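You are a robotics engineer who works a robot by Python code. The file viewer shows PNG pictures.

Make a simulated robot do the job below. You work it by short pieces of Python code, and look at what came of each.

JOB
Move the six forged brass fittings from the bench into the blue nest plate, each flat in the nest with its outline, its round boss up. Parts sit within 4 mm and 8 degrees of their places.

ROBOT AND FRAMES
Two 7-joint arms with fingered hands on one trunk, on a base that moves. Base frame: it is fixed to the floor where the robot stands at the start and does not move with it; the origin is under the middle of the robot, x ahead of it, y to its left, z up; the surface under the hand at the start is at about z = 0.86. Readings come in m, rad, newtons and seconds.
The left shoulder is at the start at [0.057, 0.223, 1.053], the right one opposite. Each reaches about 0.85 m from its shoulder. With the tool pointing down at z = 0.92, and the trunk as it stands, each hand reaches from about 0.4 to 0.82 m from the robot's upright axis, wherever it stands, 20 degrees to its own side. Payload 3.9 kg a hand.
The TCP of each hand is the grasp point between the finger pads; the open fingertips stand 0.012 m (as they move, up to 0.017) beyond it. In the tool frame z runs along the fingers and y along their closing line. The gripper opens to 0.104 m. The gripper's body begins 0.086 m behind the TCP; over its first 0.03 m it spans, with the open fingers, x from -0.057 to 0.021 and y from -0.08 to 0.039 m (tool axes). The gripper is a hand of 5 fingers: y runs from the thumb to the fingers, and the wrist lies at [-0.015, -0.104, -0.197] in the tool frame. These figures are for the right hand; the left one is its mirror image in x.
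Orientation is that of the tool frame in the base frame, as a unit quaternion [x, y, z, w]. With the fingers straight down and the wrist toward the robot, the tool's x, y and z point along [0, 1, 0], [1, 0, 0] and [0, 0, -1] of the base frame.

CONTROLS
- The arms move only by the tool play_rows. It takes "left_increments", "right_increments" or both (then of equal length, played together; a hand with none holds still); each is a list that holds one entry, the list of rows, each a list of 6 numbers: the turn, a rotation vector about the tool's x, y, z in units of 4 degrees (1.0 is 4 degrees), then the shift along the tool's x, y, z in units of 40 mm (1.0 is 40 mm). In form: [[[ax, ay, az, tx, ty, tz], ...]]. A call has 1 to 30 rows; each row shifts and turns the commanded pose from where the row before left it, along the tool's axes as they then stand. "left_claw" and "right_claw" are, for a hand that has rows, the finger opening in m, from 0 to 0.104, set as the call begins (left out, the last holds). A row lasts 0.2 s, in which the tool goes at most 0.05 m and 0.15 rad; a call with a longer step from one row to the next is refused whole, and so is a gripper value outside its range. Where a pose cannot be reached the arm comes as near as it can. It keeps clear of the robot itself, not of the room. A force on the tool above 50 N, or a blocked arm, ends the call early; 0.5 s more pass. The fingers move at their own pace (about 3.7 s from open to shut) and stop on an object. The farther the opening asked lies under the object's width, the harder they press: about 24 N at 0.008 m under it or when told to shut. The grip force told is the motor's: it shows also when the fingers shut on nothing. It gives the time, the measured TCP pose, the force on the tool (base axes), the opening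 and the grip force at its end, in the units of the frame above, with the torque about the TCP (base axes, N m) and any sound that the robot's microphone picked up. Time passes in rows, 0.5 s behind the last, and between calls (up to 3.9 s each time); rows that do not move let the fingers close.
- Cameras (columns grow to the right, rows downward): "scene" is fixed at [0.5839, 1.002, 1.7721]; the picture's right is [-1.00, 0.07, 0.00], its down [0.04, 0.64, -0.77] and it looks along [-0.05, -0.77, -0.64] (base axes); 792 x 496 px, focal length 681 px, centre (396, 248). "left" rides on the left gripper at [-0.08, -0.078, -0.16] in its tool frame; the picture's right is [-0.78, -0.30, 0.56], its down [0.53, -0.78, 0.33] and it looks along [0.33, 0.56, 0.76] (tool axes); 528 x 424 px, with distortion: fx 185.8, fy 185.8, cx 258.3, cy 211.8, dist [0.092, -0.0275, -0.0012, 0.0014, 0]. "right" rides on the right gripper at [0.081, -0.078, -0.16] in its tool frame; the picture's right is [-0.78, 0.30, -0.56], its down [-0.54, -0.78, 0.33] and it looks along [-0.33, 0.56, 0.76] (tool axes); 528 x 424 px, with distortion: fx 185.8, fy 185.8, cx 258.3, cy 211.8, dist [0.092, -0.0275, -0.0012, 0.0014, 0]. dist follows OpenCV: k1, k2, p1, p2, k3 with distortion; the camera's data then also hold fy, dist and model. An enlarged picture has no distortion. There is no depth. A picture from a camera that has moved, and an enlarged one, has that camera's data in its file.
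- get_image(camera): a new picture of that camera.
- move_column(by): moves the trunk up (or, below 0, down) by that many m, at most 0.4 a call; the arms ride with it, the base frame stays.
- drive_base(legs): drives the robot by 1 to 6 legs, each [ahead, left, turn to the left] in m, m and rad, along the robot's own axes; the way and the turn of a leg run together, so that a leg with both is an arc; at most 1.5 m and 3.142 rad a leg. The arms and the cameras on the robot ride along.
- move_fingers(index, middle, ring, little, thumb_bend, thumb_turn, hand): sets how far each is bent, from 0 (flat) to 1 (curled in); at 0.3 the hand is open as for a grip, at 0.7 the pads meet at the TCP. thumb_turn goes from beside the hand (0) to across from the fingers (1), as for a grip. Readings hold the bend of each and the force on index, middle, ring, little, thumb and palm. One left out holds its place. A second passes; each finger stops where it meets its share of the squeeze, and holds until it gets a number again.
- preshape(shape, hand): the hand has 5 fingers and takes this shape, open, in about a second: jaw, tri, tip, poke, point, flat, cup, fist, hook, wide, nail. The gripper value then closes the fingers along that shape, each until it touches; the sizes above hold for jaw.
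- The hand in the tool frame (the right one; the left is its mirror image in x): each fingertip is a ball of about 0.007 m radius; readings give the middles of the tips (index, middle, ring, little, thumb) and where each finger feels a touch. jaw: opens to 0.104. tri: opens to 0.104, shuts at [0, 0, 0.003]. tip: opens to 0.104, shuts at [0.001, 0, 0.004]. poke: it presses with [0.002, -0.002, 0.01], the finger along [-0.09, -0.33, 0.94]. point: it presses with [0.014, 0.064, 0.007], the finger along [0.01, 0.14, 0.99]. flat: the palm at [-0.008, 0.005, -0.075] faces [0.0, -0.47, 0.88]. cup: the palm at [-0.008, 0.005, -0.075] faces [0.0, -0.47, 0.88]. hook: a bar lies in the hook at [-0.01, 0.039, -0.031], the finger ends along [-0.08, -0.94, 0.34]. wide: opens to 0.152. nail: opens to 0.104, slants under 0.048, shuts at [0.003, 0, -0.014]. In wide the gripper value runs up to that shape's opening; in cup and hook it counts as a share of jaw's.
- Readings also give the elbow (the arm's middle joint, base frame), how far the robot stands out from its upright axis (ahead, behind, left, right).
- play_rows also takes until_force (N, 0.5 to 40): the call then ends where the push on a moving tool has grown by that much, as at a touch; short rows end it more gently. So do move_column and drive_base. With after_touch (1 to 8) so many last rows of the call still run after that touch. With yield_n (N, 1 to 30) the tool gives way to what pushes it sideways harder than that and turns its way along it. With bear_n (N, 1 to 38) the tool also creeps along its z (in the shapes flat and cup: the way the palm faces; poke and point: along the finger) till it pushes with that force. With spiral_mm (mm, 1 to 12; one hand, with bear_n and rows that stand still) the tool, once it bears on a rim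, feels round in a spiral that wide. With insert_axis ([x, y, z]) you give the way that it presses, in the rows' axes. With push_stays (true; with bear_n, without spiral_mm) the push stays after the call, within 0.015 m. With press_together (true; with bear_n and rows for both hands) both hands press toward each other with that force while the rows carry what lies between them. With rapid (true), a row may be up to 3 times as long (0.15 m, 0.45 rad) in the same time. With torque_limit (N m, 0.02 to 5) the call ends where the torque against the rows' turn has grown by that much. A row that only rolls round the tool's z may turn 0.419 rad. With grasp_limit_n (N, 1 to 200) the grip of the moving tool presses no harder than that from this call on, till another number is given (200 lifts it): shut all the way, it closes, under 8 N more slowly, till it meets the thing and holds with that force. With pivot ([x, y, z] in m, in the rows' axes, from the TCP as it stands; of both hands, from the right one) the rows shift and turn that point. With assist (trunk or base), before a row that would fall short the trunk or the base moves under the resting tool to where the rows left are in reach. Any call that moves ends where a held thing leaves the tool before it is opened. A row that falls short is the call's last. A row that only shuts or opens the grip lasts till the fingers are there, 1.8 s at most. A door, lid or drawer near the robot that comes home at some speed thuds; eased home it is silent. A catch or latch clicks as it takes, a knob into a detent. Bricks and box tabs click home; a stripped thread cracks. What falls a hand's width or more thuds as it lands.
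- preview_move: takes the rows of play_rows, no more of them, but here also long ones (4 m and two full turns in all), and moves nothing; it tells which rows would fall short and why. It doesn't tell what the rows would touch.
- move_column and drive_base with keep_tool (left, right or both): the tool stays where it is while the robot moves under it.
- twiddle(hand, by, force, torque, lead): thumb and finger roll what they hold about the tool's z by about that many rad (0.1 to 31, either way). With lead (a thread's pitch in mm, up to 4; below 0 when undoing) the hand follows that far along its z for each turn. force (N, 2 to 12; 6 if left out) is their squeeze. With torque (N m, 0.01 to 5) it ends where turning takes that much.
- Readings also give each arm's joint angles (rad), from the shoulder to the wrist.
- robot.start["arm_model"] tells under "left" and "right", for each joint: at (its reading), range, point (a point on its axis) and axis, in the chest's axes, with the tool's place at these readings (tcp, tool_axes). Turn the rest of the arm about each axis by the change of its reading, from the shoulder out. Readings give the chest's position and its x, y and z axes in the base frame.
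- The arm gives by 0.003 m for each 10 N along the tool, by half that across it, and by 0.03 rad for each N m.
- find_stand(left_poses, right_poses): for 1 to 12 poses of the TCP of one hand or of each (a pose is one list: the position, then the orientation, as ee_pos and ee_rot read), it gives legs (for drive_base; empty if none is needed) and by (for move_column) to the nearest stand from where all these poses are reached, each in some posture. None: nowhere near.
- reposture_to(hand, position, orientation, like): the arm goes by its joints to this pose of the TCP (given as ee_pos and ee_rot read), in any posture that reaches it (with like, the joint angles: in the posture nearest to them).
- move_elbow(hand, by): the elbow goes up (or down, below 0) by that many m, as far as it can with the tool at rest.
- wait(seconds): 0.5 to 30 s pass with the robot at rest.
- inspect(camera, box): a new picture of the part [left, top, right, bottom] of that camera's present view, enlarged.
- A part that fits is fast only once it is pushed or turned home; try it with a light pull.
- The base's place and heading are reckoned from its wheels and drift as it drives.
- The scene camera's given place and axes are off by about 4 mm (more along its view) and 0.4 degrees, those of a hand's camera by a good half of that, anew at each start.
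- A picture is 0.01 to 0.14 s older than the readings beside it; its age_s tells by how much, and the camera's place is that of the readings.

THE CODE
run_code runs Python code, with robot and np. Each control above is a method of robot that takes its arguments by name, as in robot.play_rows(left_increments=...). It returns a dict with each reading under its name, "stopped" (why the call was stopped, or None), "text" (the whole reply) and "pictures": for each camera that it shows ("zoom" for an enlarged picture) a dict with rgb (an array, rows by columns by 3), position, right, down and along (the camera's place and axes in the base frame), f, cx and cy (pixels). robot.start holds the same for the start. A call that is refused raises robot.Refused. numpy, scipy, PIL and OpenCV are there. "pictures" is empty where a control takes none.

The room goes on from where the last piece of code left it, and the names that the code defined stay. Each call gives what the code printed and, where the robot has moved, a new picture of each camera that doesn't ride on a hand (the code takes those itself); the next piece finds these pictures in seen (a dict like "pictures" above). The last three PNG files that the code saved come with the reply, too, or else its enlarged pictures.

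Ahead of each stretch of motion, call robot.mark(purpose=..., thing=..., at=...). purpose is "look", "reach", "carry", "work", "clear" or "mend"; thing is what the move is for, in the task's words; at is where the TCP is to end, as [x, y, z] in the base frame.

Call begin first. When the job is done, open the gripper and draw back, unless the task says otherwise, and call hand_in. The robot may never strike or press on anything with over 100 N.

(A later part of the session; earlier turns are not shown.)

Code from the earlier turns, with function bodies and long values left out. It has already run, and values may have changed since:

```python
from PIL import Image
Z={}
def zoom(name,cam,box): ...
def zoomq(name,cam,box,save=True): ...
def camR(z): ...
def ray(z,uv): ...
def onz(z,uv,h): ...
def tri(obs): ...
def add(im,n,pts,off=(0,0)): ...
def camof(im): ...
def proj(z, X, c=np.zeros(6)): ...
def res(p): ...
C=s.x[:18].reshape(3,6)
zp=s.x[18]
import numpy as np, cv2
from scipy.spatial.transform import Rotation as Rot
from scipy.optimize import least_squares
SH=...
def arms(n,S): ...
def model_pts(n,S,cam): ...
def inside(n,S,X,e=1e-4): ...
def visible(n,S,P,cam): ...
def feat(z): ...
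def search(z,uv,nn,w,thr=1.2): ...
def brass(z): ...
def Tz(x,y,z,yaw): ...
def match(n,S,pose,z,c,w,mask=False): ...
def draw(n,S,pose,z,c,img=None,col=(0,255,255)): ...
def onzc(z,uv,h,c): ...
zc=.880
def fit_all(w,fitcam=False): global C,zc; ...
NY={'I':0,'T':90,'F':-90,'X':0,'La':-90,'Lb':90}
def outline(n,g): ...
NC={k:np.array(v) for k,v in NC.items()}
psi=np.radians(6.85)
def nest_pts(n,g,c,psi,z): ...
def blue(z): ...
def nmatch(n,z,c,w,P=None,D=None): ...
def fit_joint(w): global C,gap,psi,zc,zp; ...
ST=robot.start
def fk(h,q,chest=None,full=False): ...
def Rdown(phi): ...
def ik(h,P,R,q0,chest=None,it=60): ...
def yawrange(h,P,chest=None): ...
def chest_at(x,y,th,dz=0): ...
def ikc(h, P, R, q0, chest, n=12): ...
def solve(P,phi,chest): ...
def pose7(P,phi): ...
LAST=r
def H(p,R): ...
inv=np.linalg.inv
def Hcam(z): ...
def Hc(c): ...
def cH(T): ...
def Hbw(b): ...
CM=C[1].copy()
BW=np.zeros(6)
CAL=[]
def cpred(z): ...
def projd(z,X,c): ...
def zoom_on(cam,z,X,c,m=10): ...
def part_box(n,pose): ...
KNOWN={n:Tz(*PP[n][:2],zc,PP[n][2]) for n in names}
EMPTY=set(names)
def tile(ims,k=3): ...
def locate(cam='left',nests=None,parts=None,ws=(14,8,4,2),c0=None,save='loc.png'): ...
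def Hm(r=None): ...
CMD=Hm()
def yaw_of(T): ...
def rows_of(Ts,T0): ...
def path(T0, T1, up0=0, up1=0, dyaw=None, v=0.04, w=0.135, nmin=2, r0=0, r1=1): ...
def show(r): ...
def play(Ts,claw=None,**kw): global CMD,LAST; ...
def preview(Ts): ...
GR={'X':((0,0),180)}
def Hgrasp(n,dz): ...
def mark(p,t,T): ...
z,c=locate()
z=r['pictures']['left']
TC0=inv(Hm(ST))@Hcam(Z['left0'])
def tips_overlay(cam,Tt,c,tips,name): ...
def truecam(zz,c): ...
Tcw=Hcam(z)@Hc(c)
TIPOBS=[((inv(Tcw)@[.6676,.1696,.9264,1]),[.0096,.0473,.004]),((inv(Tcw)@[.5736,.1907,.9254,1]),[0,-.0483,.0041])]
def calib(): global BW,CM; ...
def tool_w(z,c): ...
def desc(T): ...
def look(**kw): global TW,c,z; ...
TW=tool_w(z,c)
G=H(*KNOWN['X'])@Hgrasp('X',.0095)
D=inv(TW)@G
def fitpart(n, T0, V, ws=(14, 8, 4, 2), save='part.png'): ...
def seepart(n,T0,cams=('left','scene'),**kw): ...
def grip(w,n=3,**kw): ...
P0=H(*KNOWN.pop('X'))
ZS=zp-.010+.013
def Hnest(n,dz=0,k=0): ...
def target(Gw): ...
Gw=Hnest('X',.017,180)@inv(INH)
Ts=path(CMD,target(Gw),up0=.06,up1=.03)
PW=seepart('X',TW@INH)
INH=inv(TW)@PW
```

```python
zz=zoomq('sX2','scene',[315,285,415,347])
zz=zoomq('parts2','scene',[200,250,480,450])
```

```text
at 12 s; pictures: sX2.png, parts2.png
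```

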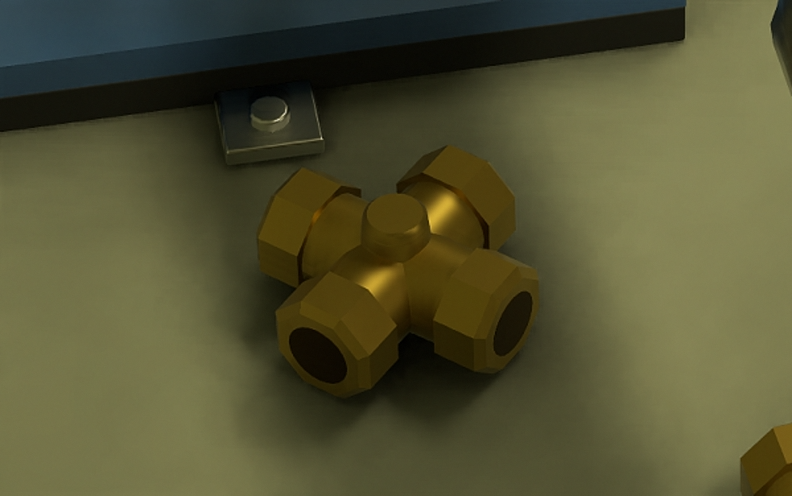

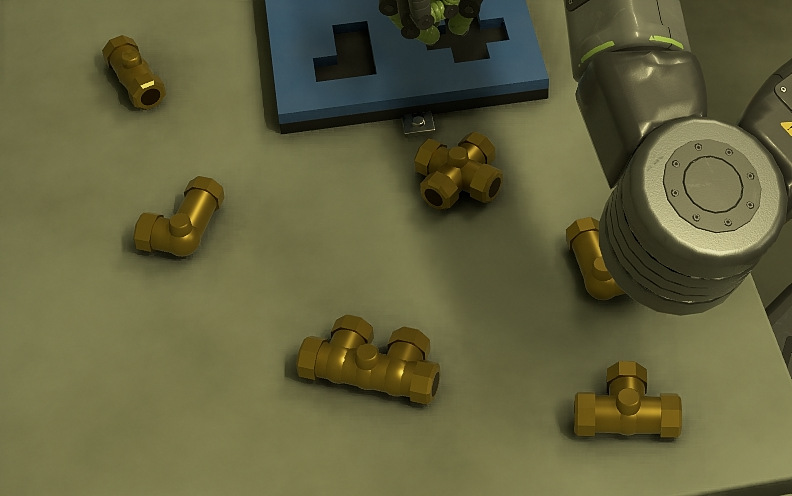

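```python
b=onzc(Z['sX2'],np.array((395,214)),zc+.0184,C[0]);t=onzc(Z['sX2'],np.array((513,322)),zc,C[0])
T0=H(*Tz(b[0],b[1],zc,np.arctan2(t[1]-b[1],t[0]-b[0])))
PW=fitpart('X',T0,[(Z['sX2'],C[0])]);print(desc(PW))
def flat(T,zz):
    d=T[:3,3]-truecam(ST['pictures']['scene'],C[0])['position'];p=T[:3,3]+d*(zz-T[2,3])/d[2];return Tz(*p,np.arctan2(T[1,0],T[0,0]))
KNOWN['X']=flat(PW,zc);print(KNOWN['X'][0],'clamp',onzc(Z['sX2'],np.array((226,164)),.8656,C[0]),onzc(Z['sX2'],np.array((324,152)),.8656,C[0]))
GR['X']=((-.001,.0005),180)
T=target(H(*KNOWN['X'])@Hgrasp('X',.042))
Ts=path(CMD,T,up0=.005,up1=.015,v=.02);preview(Ts)
mark('mend','cross fitting',target(H(*KNOWN['X'])@Hgrasp('X',.003)))
r=play(Ts,claw=.080,grasp_limit_n=200)
look(save=None);PW=seepart('X',H(*KNOWN['X']));print(desc(inv(H(*KNOWN['X']))@PW))
```

```text
fit X [319] med 0.15
[574.9 119.6 878.2] mm, [ -0.01  -0.02 143.55] deg
[0.5749 0.12   0.8786] clamp [0.6145 0.0686 0.8656] [0.5909 0.0662 0.8656]
7 every row is in reach
left fingertips at the last pose, as now bent (base frame): [[0.579, 0.105, 0.909], [0.591, 0.119, 0.91], [0.588, 0.141, 0.969], [0.593, 0.151, 0.976], [0.569, 0.123, 0.911]]
t 14.8 stopped None pos [0.5781 0.1169 0.914 ] yaw -36.77 err mm [-1.3  0.5 -1. ] rot err deg [0.04 0.13 0.17]
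  F [-0.1, 0.2, -0.2] Tq [0.03, 0.02, 0.0] w 0.0824 grip 0.0 [0.0, 0.0, 0.0, 0.0, 0.1, 0.0]
  tips [-0.0091  0.0462  0.0045] [0.0096 0.0454 0.0044] [-0.0003 -0.0477  0.0025]
  q [1.309, 1.681, -0.962, 2.175, 1.524, -1.079, 0.323] elbow [0.3088, 0.4185, 1.0713] chest [0.0647, -0.0758, 1.0606]
   ["left joints allow a turn about the tool's z of: [3.316, -1.222]"]
locate [('nF', 74, 0.07), ('nT', 55, 0.21), ('nX', 56, 0.18), ('nLa', 52, 0.22), ('pI', 170, 0.16), ('pF', 314, 0.19), ('pX', 295, 0.19)]
CM [-1.2  1.8  5.3  4.7 -1.5 -0.8] BW [ 2.8 -2.8 -5.5 -3.   3.  -8.7] last res [ 0.6  0.6  0.1 -1.6  0.6  0.6] rms 0.76
reading vs CMD [-0.5 -1.   2. ] mm, [ 0.04 -0.   -0.3 ] deg | seen vs CMD [-0.4 -0.4  1.4] mm, [-0.07 -0.02 -0.29] deg
fit X [293, 314] med 0.18
[0. 0. 0.] mm, [-0.   -0.02 -0.01] deg
at 15 s; pictures: scene, part.png
```

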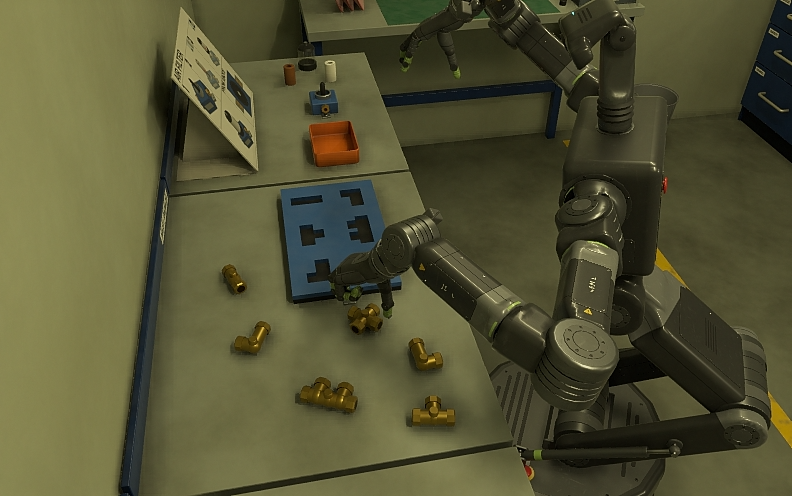

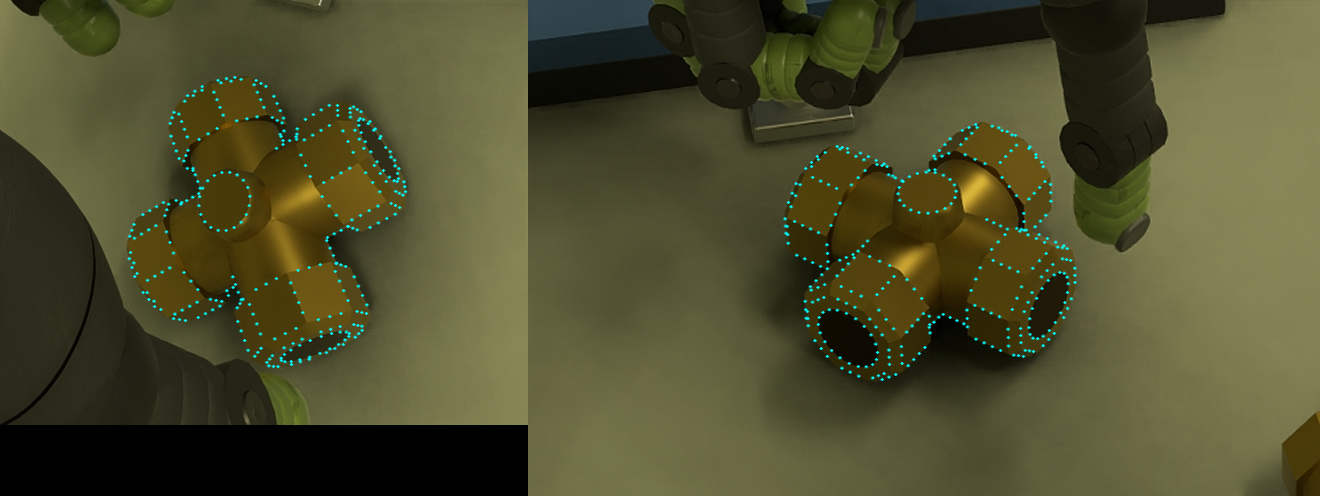

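```python
G=H(*KNOWN['X'])@Hgrasp('X',.003)
r=play(path(CMD,CMD@inv(TW)@G,up1=.01,v=.015))
look(save=None);print('left to go',desc(inv(TW)@G))
if np.linalg.norm((inv(TW)@G)[:3,3])<.002:
    r=grip(0.054,1)
    P0=H(*KNOWN.pop('X'))
    look(save=None);PW=seepart('X',P0,ws=(20,14,8,4,2),save='part0.png');print('moved',desc(inv(P0)@PW));print('in hand',desc(inv(PW)@TW@inv(Hgrasp('X',0))))
    INH=inv(TW)@PW
```

```text
t 16.3 stopped None pos [0.5785 0.1171 0.8744] yaw -37.18 err mm [-1.2  0.4 -2.9] rot err deg [ 0.01 -0.    0.06]
  F [-0.6, 0.5, -0.3] Tq [0.01, 0.03, -0.02] w 0.0824 grip 0.1 [0.0, 0.0, 0.0, 0.1, 0.0, 0.0]
  tips [-0.0091  0.0462  0.0045] [0.0096 0.0454 0.0044] [-0.0003 -0.0477  0.0025]
  q [1.237, 1.696, -1.04, 2.187, 1.449, -0.948, 0.33] elbow [0.3023, 0.4169, 1.0754] chest [0.0646, -0.0758, 1.0606]
   ["left joints allow a turn about the tool's z of: [3.316, -2.443]"]
locate [('nF', 53, 0.17), ('nT', 55, 0.11), ('nX', 56, 0.16), ('nLa', 52, 0.33), ('pI', 165, 0.17), ('pF', 210, 0.22), ('pX', 263, 0.22)]
CM [-1.3  1.7  5.5  4.6 -1.6 -1.7] BW [ 3.  -2.5 -5.5 -2.4  3.4 -9.4] last res [-0.5  0.7 -0.5 -1.   0.3  0. ] rms 0.78
reading vs CMD [ 0.4 -1.8  2.8] mm, [ 0.   -0.04 -0.12] deg | seen vs CMD [-0.2 -1.1  3.2] mm, [-0.05 -0.05 -0.09] deg
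left to go [ 0.2  0.8 -1.9] mm, [ 0.03  0.04 -0.15] deg
at 16 s; pictures: scene, 136_zoom.png, 137_zoom.png, 138_zoom.png
```

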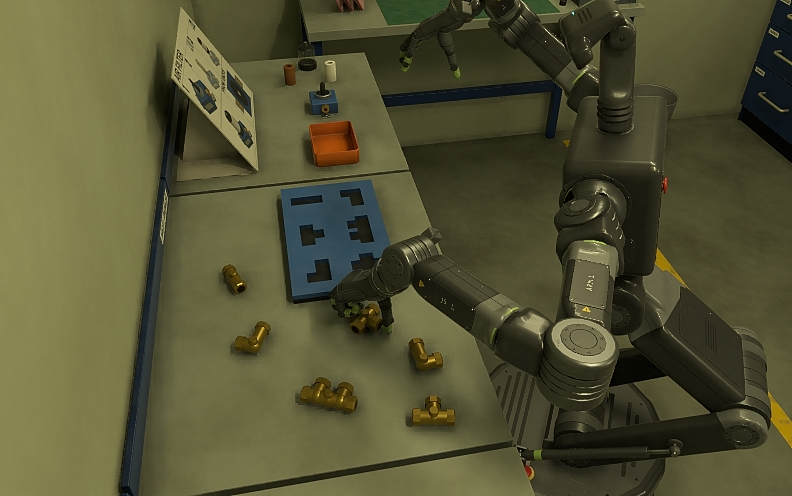

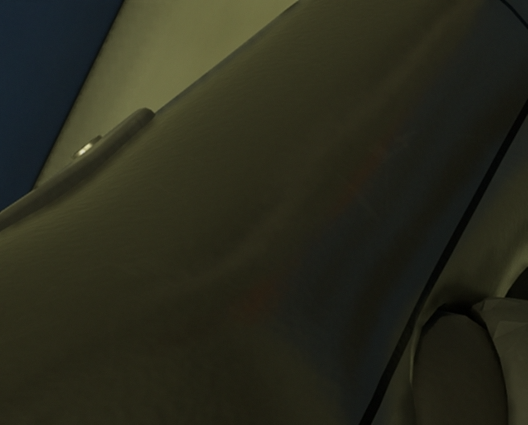

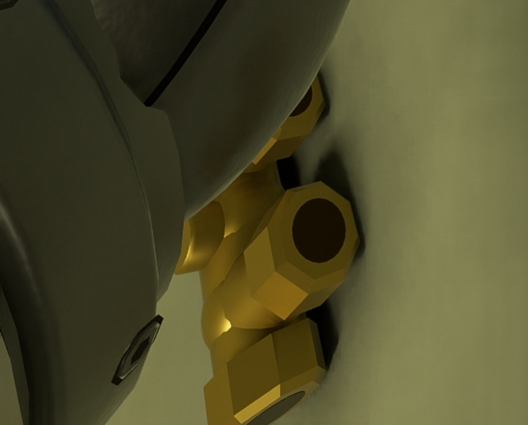

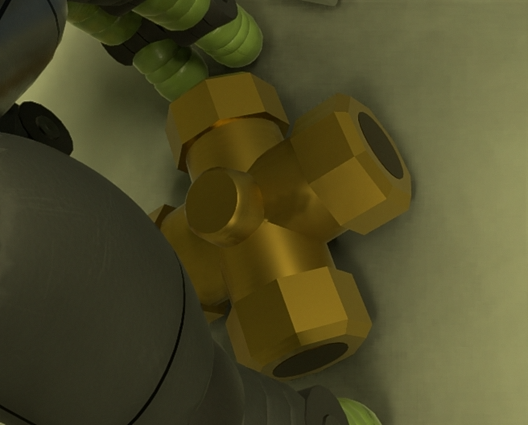

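```python
T=CMD@H((inv(TW)@G)[:3,3],np.eye(3))
r=play([T]*6,claw=.054)
P0=H(*KNOWN.pop('X'))
look(save=None);PW=seepart('X',P0,ws=(20,14,8,4,2),save='part0.png');print('moved',desc(inv(P0)@PW));print('in hand',desc(inv(PW)@TW@inv(Hgrasp('X',0))))
INH=inv(TW)@PW
```

```text
t 18.2 stopped None pos [0.58   0.1167 0.8782] yaw -37.18 err mm [-0.5  0.4 -1. ] rot err deg [-0.09 -0.06  0.06]
  F [0.2, -0.1, 0.3] Tq [0.01, -0.03, -0.01] w 0.057 grip 8.8 [4.4, 5.9, 0.1, 0.0, 9.6, 0.0]
  tips [-0.0094  0.0354  0.0041] [0.0079 0.0345 0.0033] [-0.0008 -0.0388  0.0027]
  q [1.239, 1.691, -1.035, 2.185, 1.45, -0.956, 0.33] elbow [0.303, 0.4205, 1.0724] chest [0.0649, -0.0758, 1.0606]
   ['left_touch: [[-0.0089, 0.0297, 0.004], [0.0074, 0.0299, 0.0038], -, -, [0.0009, -0.0342, 0.0018]]', "left joints allow a turn about the tool's z of: [3.316, -2.443]"]
locate [('nF', 54, 0.09), ('nT', 55, 0.11), ('nX', 56, 0.24), ('nLa', 52, 0.1), ('pI', 163, 0.24), ('pF', 217, 0.25)]
CM [-1.7  1.6  5.8  4.5 -2.1 -2.9] BW [  3.1  -2.   -5.5  -1.6   3.8 -10.5] last res [-0.6  1.7 -0.9 -1.5 -1.3  0.7] rms 0.95
reading vs CMD [ 0.8 -2.2  2.8] mm, [-0.01  0.04 -0.12] deg | seen vs CMD [-0.3 -0.6  3.1] mm, [-0.05 -0.07 -0.08] deg
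fit X [237, 242] med 0.18
moved [ 0.3 -0.  -0. ] mm, [ 0.03 -0.03 -0.11] deg
in hand [-0.9  0.7  3.1] mm, [0.05 0.09 0.  ] deg
at 18 s; pictures: scene, part0.png
```

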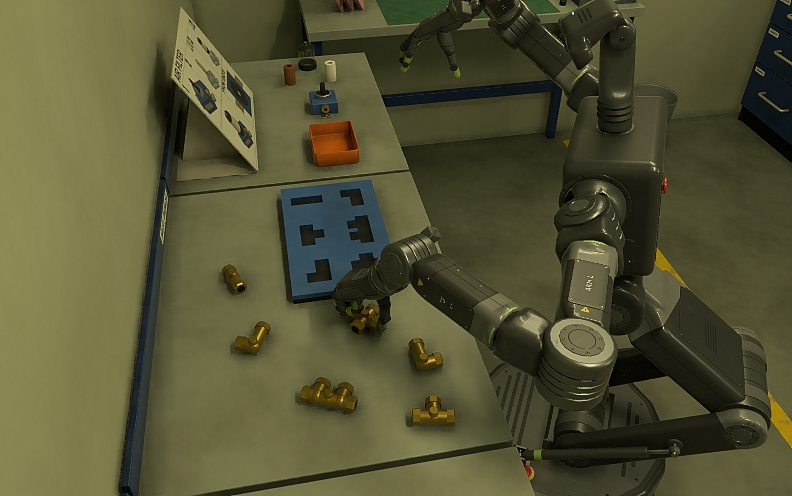

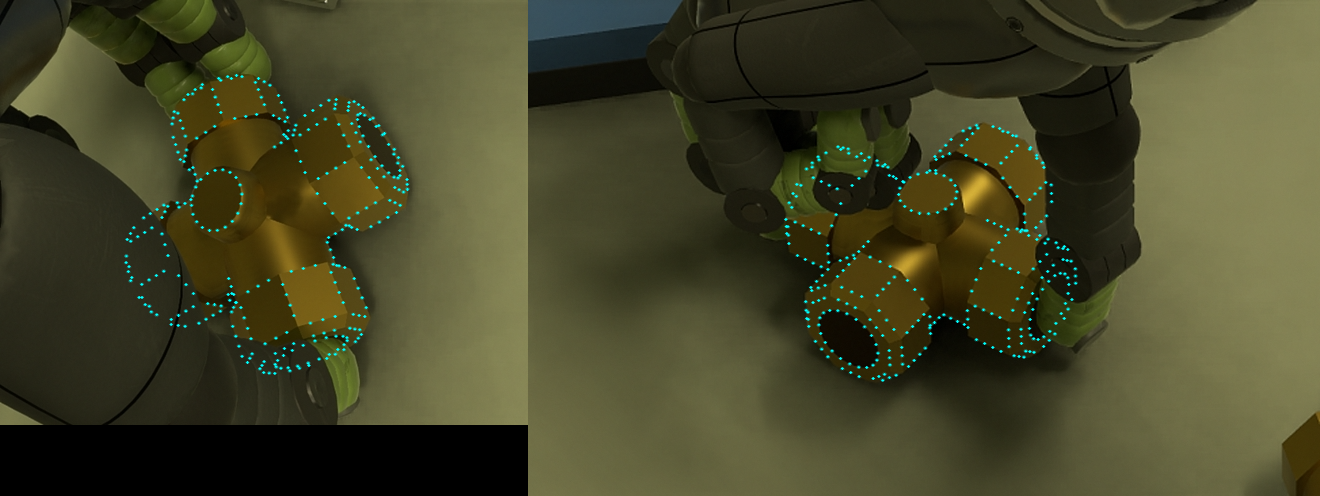

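```python
def up(T,d): T=T.copy();T[2,3]+=d;return T
mark('carry','cross fitting',target(Hnest('X',0,180)@inv(INH)))
r=play([up(CMD,d) for d in (0,0,.001,.004,.008,.012,.015)],claw=.048)
look(save=None);PW=seepart('X',TW@INH,ws=(20,14,8,4,2));print('slip',desc(inv(INH)@inv(TW)@PW));INH=inv(TW)@PW
```

```text
t 20.1 stopped None pos [0.5797 0.1165 0.8946] yaw -37.18 err mm [-0.8  0.2  0.4] rot err deg [ 0.01 -0.    0.06]
  F [0.7, -0.1, -4.3] Tq [-0.01, 0.03, -0.02] w 0.0539 grip 19.0 [9.4, 9.8, 0.0, 0.0, 19.3, 0.0]
  tips [-0.0094  0.0354  0.0041] [0.0095 0.0338 0.0039] [-0.0001 -0.0391  0.003 ]
  q [1.262, 1.689, -0.995, 2.178, 1.491, -1.009, 0.318] elbow [0.3043, 0.4177, 1.0757] chest [0.0651, -0.0757, 1.0606]
   ['left_touch: [[-0.0088, 0.0298, 0.0038], [0.0093, 0.0296, 0.0036], -, -, [-0.0017, -0.0343, 0.0025]]', "left joints allow a turn about the tool's z of: [3.316, -1.222]"]
locate [('nF', 62, 0.18), ('nT', 55, 0.14), ('nX', 56, 0.18), ('nLa', 52, 0.1), ('pI', 165, 0.17), ('pF', 262, 0.19)]
CM [-1.8  1.7  5.9  4.2 -2.1 -3.4] BW [  3.2  -1.9  -5.7  -1.4   3.8 -10.7] last res [ 0.4  1.1  0.4 -2.3 -0.4 -1.1] rms 0.98
reading vs CMD [ 0.8 -1.8  2.4] mm, [ 0.08 -0.07 -0.25] deg | seen vs CMD [ 0.4 -1.1  1.6] mm, [ 0.01 -0.1  -0.12] deg
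fit X [240, 243] med 0.19
slip [-0.1 -0.1 -0.3] mm, [ 1.24 -0.16  0.7 ] deg
at 20 s; pictures: scene, part.png
```

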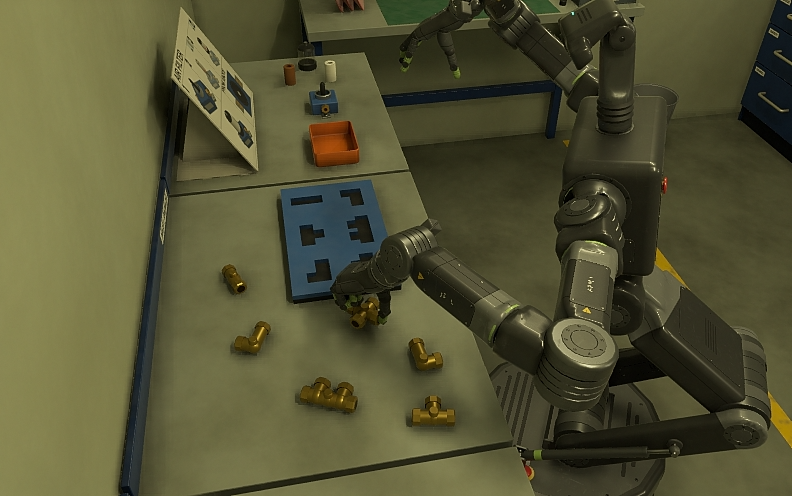

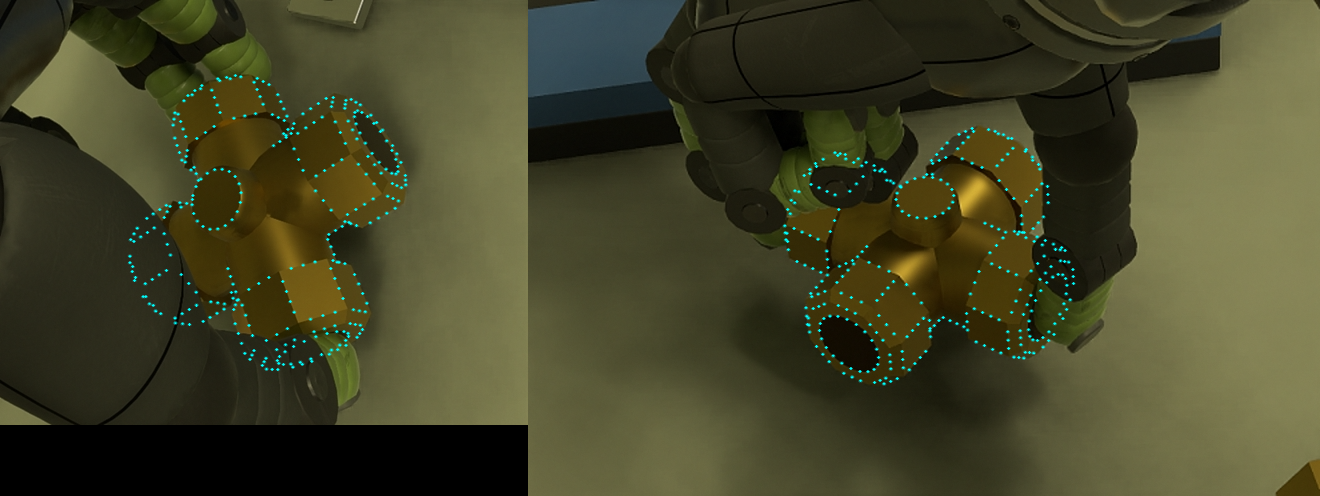

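```python
def calib():
    global CM,BW
    def f(p):
        r=[]
        for xc,xt in TIPOBS: r+=list(((TC0@Hc(p[:6])@xc)[:3]-xt)/.0006)
        for Tr,Tw in CAL:
            E=inv(Hbw(p[6:])@Tw)@Tr@Hc(p[:6])
            tc=np.array([-.05,.035,.19,1])
            r+=list((E@tc-tc)[:3]/.001)+list(Rot.from_matrix(E[:3,:3]).as_rotvec()/.003)
        return np.r_[r,p[:6]/np.r_[[.0025,.0025,.004],[.004]*3],p[6:]/np.array([.005,.005,.005,.001,.001,.01])]
    s=least_squares(f,np.r_[CM,BW],x_scale=1e-3);CM,BW=s.x[:6],s.x[6:]
    print('CM',np.round(CM*1000,1),'BW',np.round(BW*1000,1),'last res',np.round(s.fun[-18:-12]*[1,1,1,3,3,3],1))
calib();TW=tool_w(z,c);INH=inv(TW)@PW
Gw=Hnest('X',.018,180)@inv(INH)
Ts=path(CMD,target(Gw),up0=.035,up1=.018,v=.02,w=.09);preview(Ts);print(np.array([t[:3,3] for t in Ts]))
r=play(Ts)
look();PW=seepart('X',TW@INH);print('slip',desc(inv(INH)@inv(TW)@PW));INH=inv(TW)@PW
print('part in nest frame',desc(inv(Hnest('X',0,180))@PW))
```

```text
CM [-0.8  1.9  5.6  4.3  1.7 -2. ] BW [ 3.1 -1.8 -5.8 -0.3  0.4 -8.3] last res [ 0.4  1.2  0.3 -1.8 -0.1 -1.6]
11 every row is in reach
left fingertips at the last pose, as now bent (base frame): [[0.604, -0.031, 0.901], [0.601, -0.013, 0.902], [0.561, -0.003, 0.971], [0.559, 0.009, 0.977], [0.529, -0.031, 0.902]]
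[[ 0.5805  0.1162  0.9014]
 [ 0.5801  0.1114  0.9148]
 [ 0.5787  0.0951  0.922 ]
 [ 0.5772  0.0772  0.9243]
 [ 0.5757  0.0591  0.9251]
 [ 0.5742  0.041   0.925 ]
 [ 0.5727  0.0229  0.9243]
 [ 0.5711  0.0049  0.9229]
 [ 0.5697 -0.013   0.9201]
 [ 0.5686 -0.0253  0.9133]
 [ 0.5685 -0.0264  0.9062]]
t 22.9 stopped None pos [ 0.5668 -0.0271  0.9056] yaw 5.68 err mm [-1.7 -0.7 -0.6] rot err deg [0.15 0.12 0.07]
  F [-0.2, 0.4, -4.3] Tq [0.0, 0.02, 0.05] w 0.0546 grip 18.9 [9.3, 9.4, 0.0, 0.1, 18.8, 0.0]
  tips [-0.0081  0.0347  0.0041] [0.0083 0.0334 0.0043] [-0.0001 -0.0391  0.003 ]
  q [1.574, 0.949, -1.19, 2.25, 0.983, -1.927, 1.585] elbow [0.4772, 0.2679, 1.0253] chest [0.0672, -0.0764, 1.0595]
   ['left_touch: [[-0.0091, 0.0298, 0.0044], [0.0083, 0.0302, 0.0047], -, -, [0.0003, -0.0336, 0.0032]]', "left joints allow a turn about the tool's z of: [4.363, -1.745]"]
locate [('nF', 74, 0.1), ('nT', 55, 0.22), ('nI', 46, 0.15), ('nX', 21, 0.05), ('nLa', 27, 0.24), ('pI', 171, 0.27), ('pLb', 176, 0.52)]
CM [-0.8  1.9  5.6  4.4  1.6 -1.7] BW [ 3.2 -1.8 -5.6 -0.4  0.5 -8.1] last res [-1.1 -0.6 -0.9  0.4  0.   0.8]
reading vs CMD [ 0.4 -0.7  0.8] mm, [ 0.07  0.22 -0.13] deg | seen vs CMD [ 0.1 -1.   2.3] mm, [ 0.07  0.2  -0.18] deg
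fit X [144, 153] med 0.19
slip [0.4 0.2 0.1] mm, [-0.78 -0.16 -0.72] deg
part in nest frame [ 1.4 -0.  15.7] mm, [-0.99 -0.22 -0.55] deg
at 23 s; pictures: scene, loc.png, part.png
```

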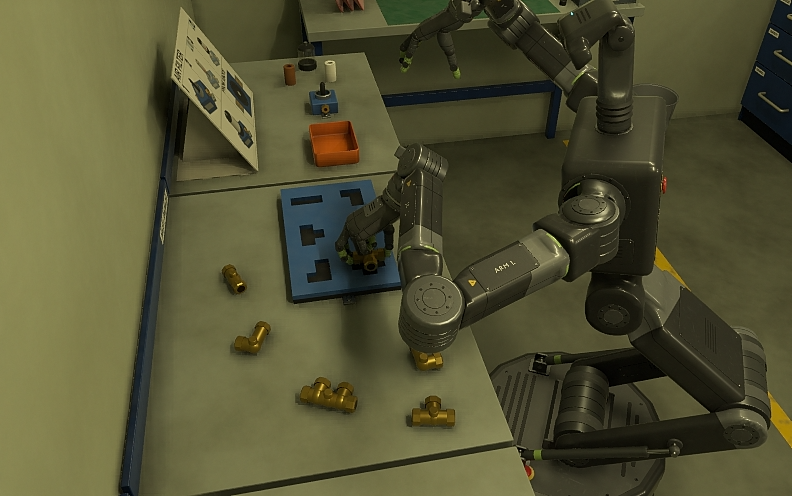

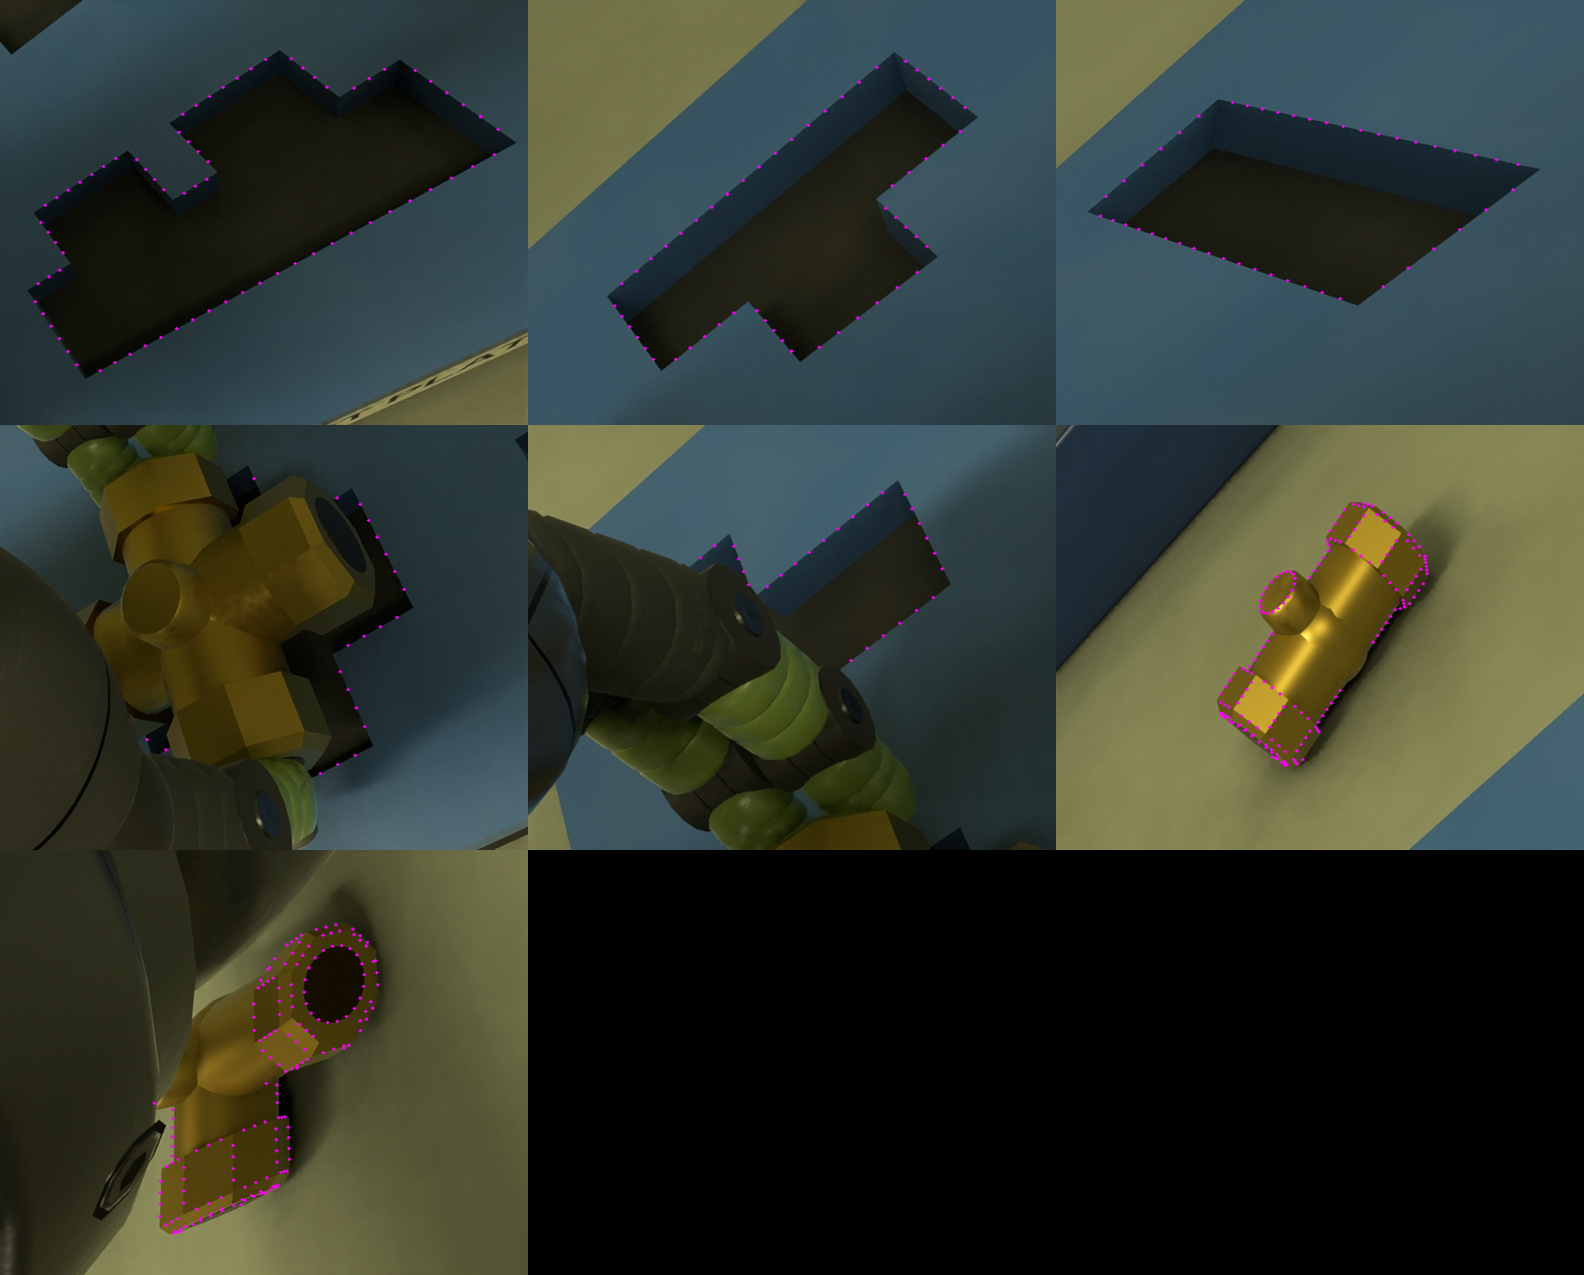

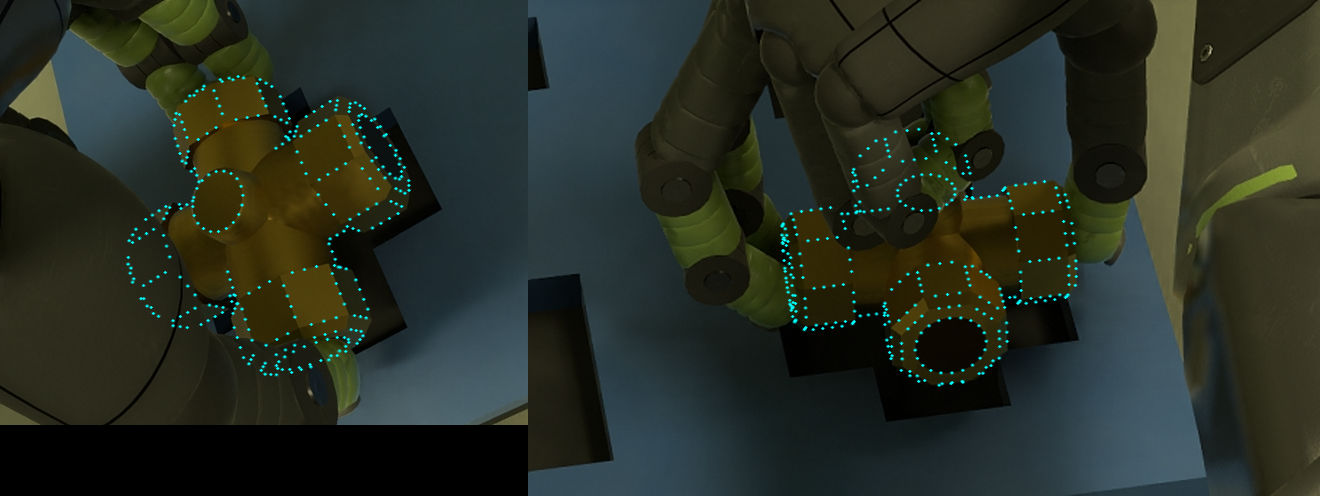

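```python
def insert(n,k,dz,**kw):
    global PW,INH
    Gw=Hnest(n,dz,k)@inv(INH);T=CMD@inv(TW)@Gw
    r=play(path(CMD,T,up1=.006,v=.004,r1=.5),until_force=5,**kw)
    look(save=None);PW=seepart(n,TW@INH);print('slip',desc(inv(INH)@inv(TW)@PW));INH=inv(TW)@PW
    print('part in nest frame',desc(inv(Hnest(n,0,k))@PW))
insert('X',180,.0045)
```

```text
t 24.4 stopped None pos [ 0.5696 -0.0272  0.8956] yaw 6.32 err mm [-0.3 -1.   0.5] rot err deg [ 0.33 -0.09  0.16]
  F [-0.1, -1.0, -2.8] Tq [0.01, 0.0, 0.02] w 0.0546 grip 18.4 [9.4, 10.5, 0.1, 0.0, 19.1, 0.0]
  tips [-0.0081  0.0347  0.0041] [0.0083 0.0334 0.0043] [-0.0001 -0.0391  0.003 ]
  q [1.599, 0.972, -1.274, 2.255, 0.963, -1.864, 1.627] elbow [0.4759, 0.273, 1.0335] chest [0.0654, -0.0769, 1.0613]
   ['left_touch: [[-0.0087, 0.0298, 0.0041], [0.0094, 0.0294, 0.0054], -, -, [-0.0012, -0.034, 0.0035]]', "left joints allow a turn about the tool's z of: [4.363, -1.396]"]
locate [('nF', 74, 0.09), ('nT', 55, 0.29), ('nI', 46, 0.33), ('nX', 19, 0.09), ('nLa', 27, 0.22), ('pI', 172, 0.34), ('pLa', 67, 0.77), ('pLb', 159, 0.61)]
CM [-0.9  1.8  5.6  4.5  1.6 -1.5] BW [ 3.3 -1.8 -5.5 -0.5  0.5 -7.8] last res [ 0.1 -0.6 -0.5  0.4 -0.4 -0.4]
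reading vs CMD [-0.3  0.3  1.7] mm, [-0.17  0.41 -0.2 ] deg | seen vs CMD [0.2 0.1 2.2] mm, [-0.13  0.41 -0.19] deg
fit X [154, 162] med 0.21
slip [0. 0. 0.] mm, [-0.08 -0.02  0.15] deg
part in nest frame [-1.  -0.1  4.6] mm, [-0.29  0.18  0.15] deg
at 24 s; pictures: scene, part.png
```

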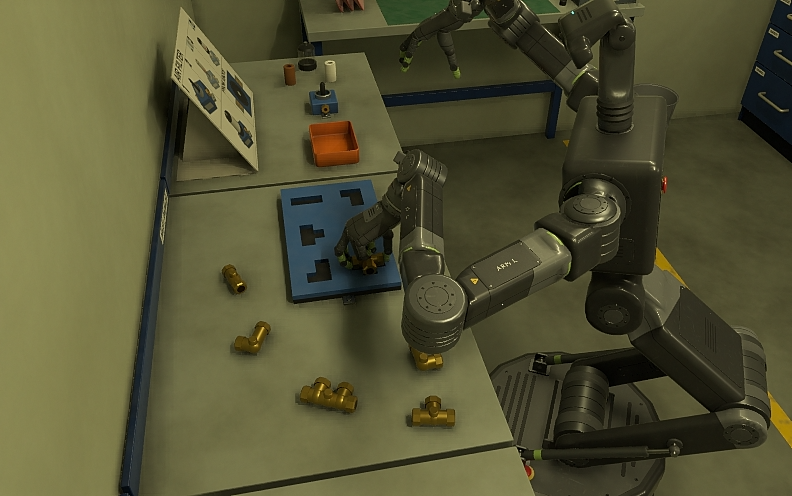

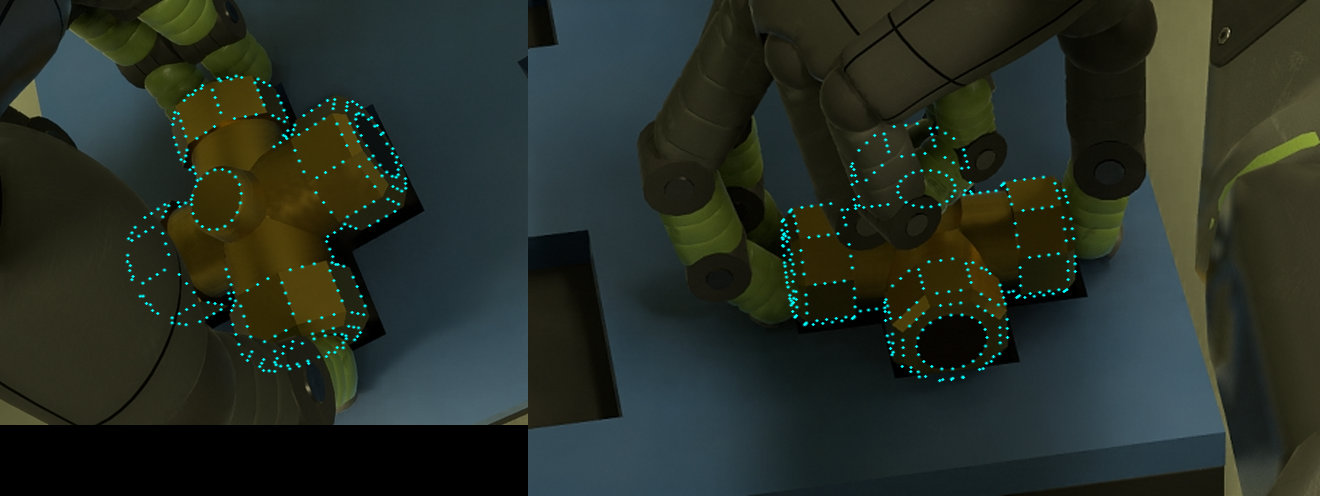

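```python
def release(n,k,w,label):
    global PW
    mark('clear',label,CMD)
    grip(w,1)
    EMPTY.discard(n)
    look(save=None);PW=seepart(n,Hnest(n,0,k),ws=(20,14,8,4,2));E=inv(Hnest(n,0,k))@PW;print('part in nest frame',desc(E))
    KNOWN[n]=(PW[:3,3],PW[:3,:3])
release('X',180,.076,'cross fitting')
GR['La']=((.018,.0055),180)
T=target(H(*KNOWN['La'])@Hgrasp('La',.042));print(yaw_of(T))
Ts=path(CMD,T,up0=.06,up1=.04,r0=.08,r1=.97);preview(Ts)
```

```text
t 26.0 stopped None pos [ 0.5697 -0.0273  0.8954] yaw 6.32 err mm [-0.2 -1.1  0.3] rot err deg [ 0.33 -0.09  0.16]
  F [0.4, 0.1, 0.4] Tq [0.03, 0.01, -0.03] w 0.0774 grip 0.0 [0.1, 0.4, 0.0, 0.0, 0.1, 0.0]
  tips [-0.0097  0.0445  0.0033] [0.0084 0.0464 0.0042] [-0.0005 -0.0461  0.0025]
  q [1.597, 0.972, -1.274, 2.253, 0.962, -1.862, 1.625] elbow [0.4755, 0.2726, 1.0306] chest [0.065, -0.0769, 1.0614]
   ['left_touch: [-, [0.0118, 0.0464, 0.0116], -, -, -]', "left joints allow a turn about the tool's z of: [4.363, -1.396]"]
locate [('nF', 74, 0.1), ('nT', 55, 0.22), ('nI', 46, 0.29), ('nLa', 26, 0.36), ('pI', 172, 0.4), ('pLa', 68, 0.91), ('pLb', 155, 0.62)]
CM [-0.9  1.8  5.6  4.6  1.6 -1.4] BW [ 3.3 -1.9 -5.5 -0.5  0.5 -7.7] last res [ 0.  -0.4 -0.5  0.2 -0.4 -0.3]
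reading vs CMD [-0.4  0.3  1.9] mm, [-0.17  0.4  -0.19] deg | seen vs CMD [-0.1  0.3  2.3] mm, [-0.15  0.4  -0.17] deg
fit X [157, 128] med 0.22
part in nest frame [0.4 0.1 0. ] mm, [ 0.02 -0.06  0.5 ] deg
72.81448863080452
12 every row is in reach
left fingertips at the last pose, as now bent (base frame): [[0.798, 0.191, 0.911], [0.782, 0.197, 0.911], [0.75, 0.152, 0.973], [0.739, 0.153, 0.978], [0.763, 0.107, 0.911]]
at 26 s; pictures: scene, part.png
```

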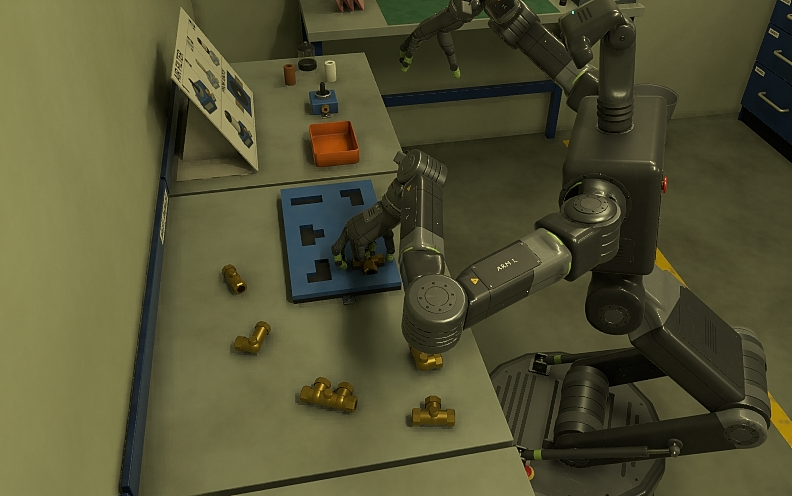

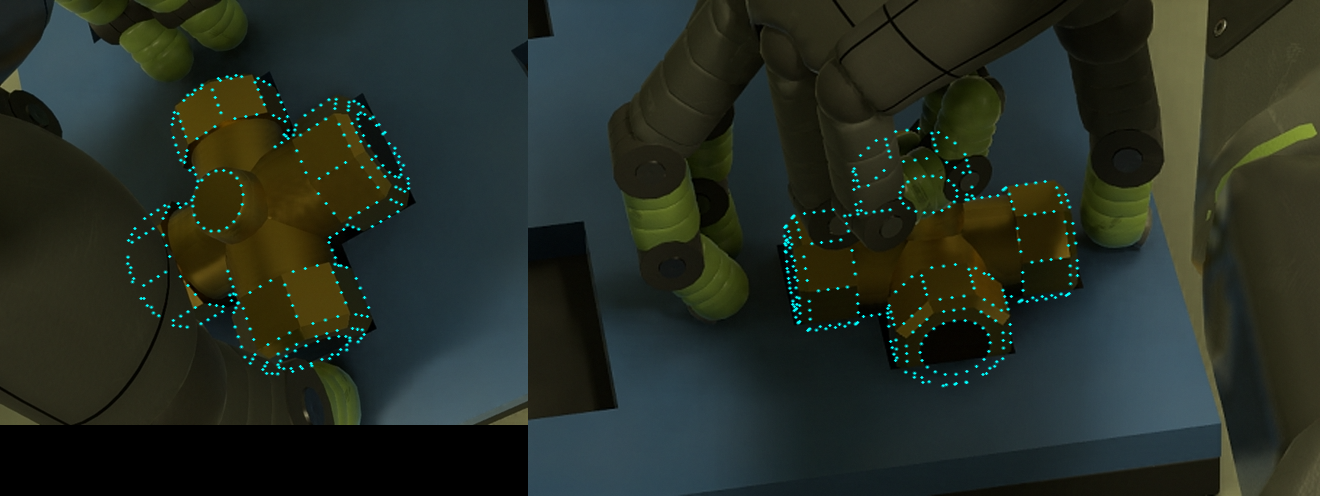

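```python
LABEL={'X':'cross fitting','La':'far elbow fitting','Lb':'near elbow fitting','T':'tee fitting','F':'two-branch fitting','I':'straight fitting'}
def reach_path(n,dyaw=None,hov=.042,**kw):
    T=target(H(*KNOWN[n])@Hgrasp(n,hov));A=up(CMD,.028)
    return [up(CMD,.010),A]+path(A,T,up0=.025,up1=.04,dyaw=dyaw,r0=.03,r1=.97,**kw)
def reach(n,Ts,w):
    global PW
    mark('reach',LABEL[n],target(H(*KNOWN[n])@Hgrasp(n,.003)))
    r=play(Ts,claw=w)
    look(save=None);PW=seepart(n,H(*KNOWN[n]));print('part vs known',desc(inv(H(*KNOWN[n]))@PW))
    print('to go',desc(inv(TW)@PW@Hgrasp(n,.003)))
reach('La',reach_path('La'),.076)
```

```text
t 29.1 stopped None pos [0.7755 0.1512 0.9141] yaw 72.98 err mm [-1.9  1.  -0.8] rot err deg [ 0.01 -0.14  0.16]
  F [-0.3, -0.2, 0.3] Tq [0.04, -0.01, -0.02] w 0.0768 grip 0.0 [0.0, 0.0, 0.0, 0.1, 0.0, 0.0]
  tips [-0.0097  0.0445  0.0033] [0.008  0.0445 0.0037] [-0.0005 -0.0461  0.0025]
  q [1.854, 0.866, -1.581, 1.182, 0.991, -1.906, 1.859] elbow [0.4883, 0.2418, 1.0817] chest [0.0657, -0.0766, 1.0611]
   ["left joints allow a turn about the tool's z of: [2.967, -0.698]"]
locate [('pLa', 191, 0.37), ('pLb', 48, 0.28)]
CM [-1.   2.   5.7  2.6  1.6 -1.8] BW [ 3.5 -2.1 -5.3 -1.3 -0.2 -9.1] last res [ 0.7  0.  -1.2 -6.1  6.1  2. ]
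reading vs CMD [-0.4 -0.4  1.5] mm, [-0.08  0.08 -0.12] deg | seen vs CMD [0.6 0.7 2.3] mm, [-0.58  0.18 -0.13] deg
fit La [188, 93] med 0.21
part vs known [ 0.1  0.1 -0.3] mm, [ 0.98 -0.37  0.01] deg
to go [-1.3 -1.4 36.7] mm, [ 0.98 -1.21  0.2 ] deg
at 29 s; pictures: scene, part.png
```

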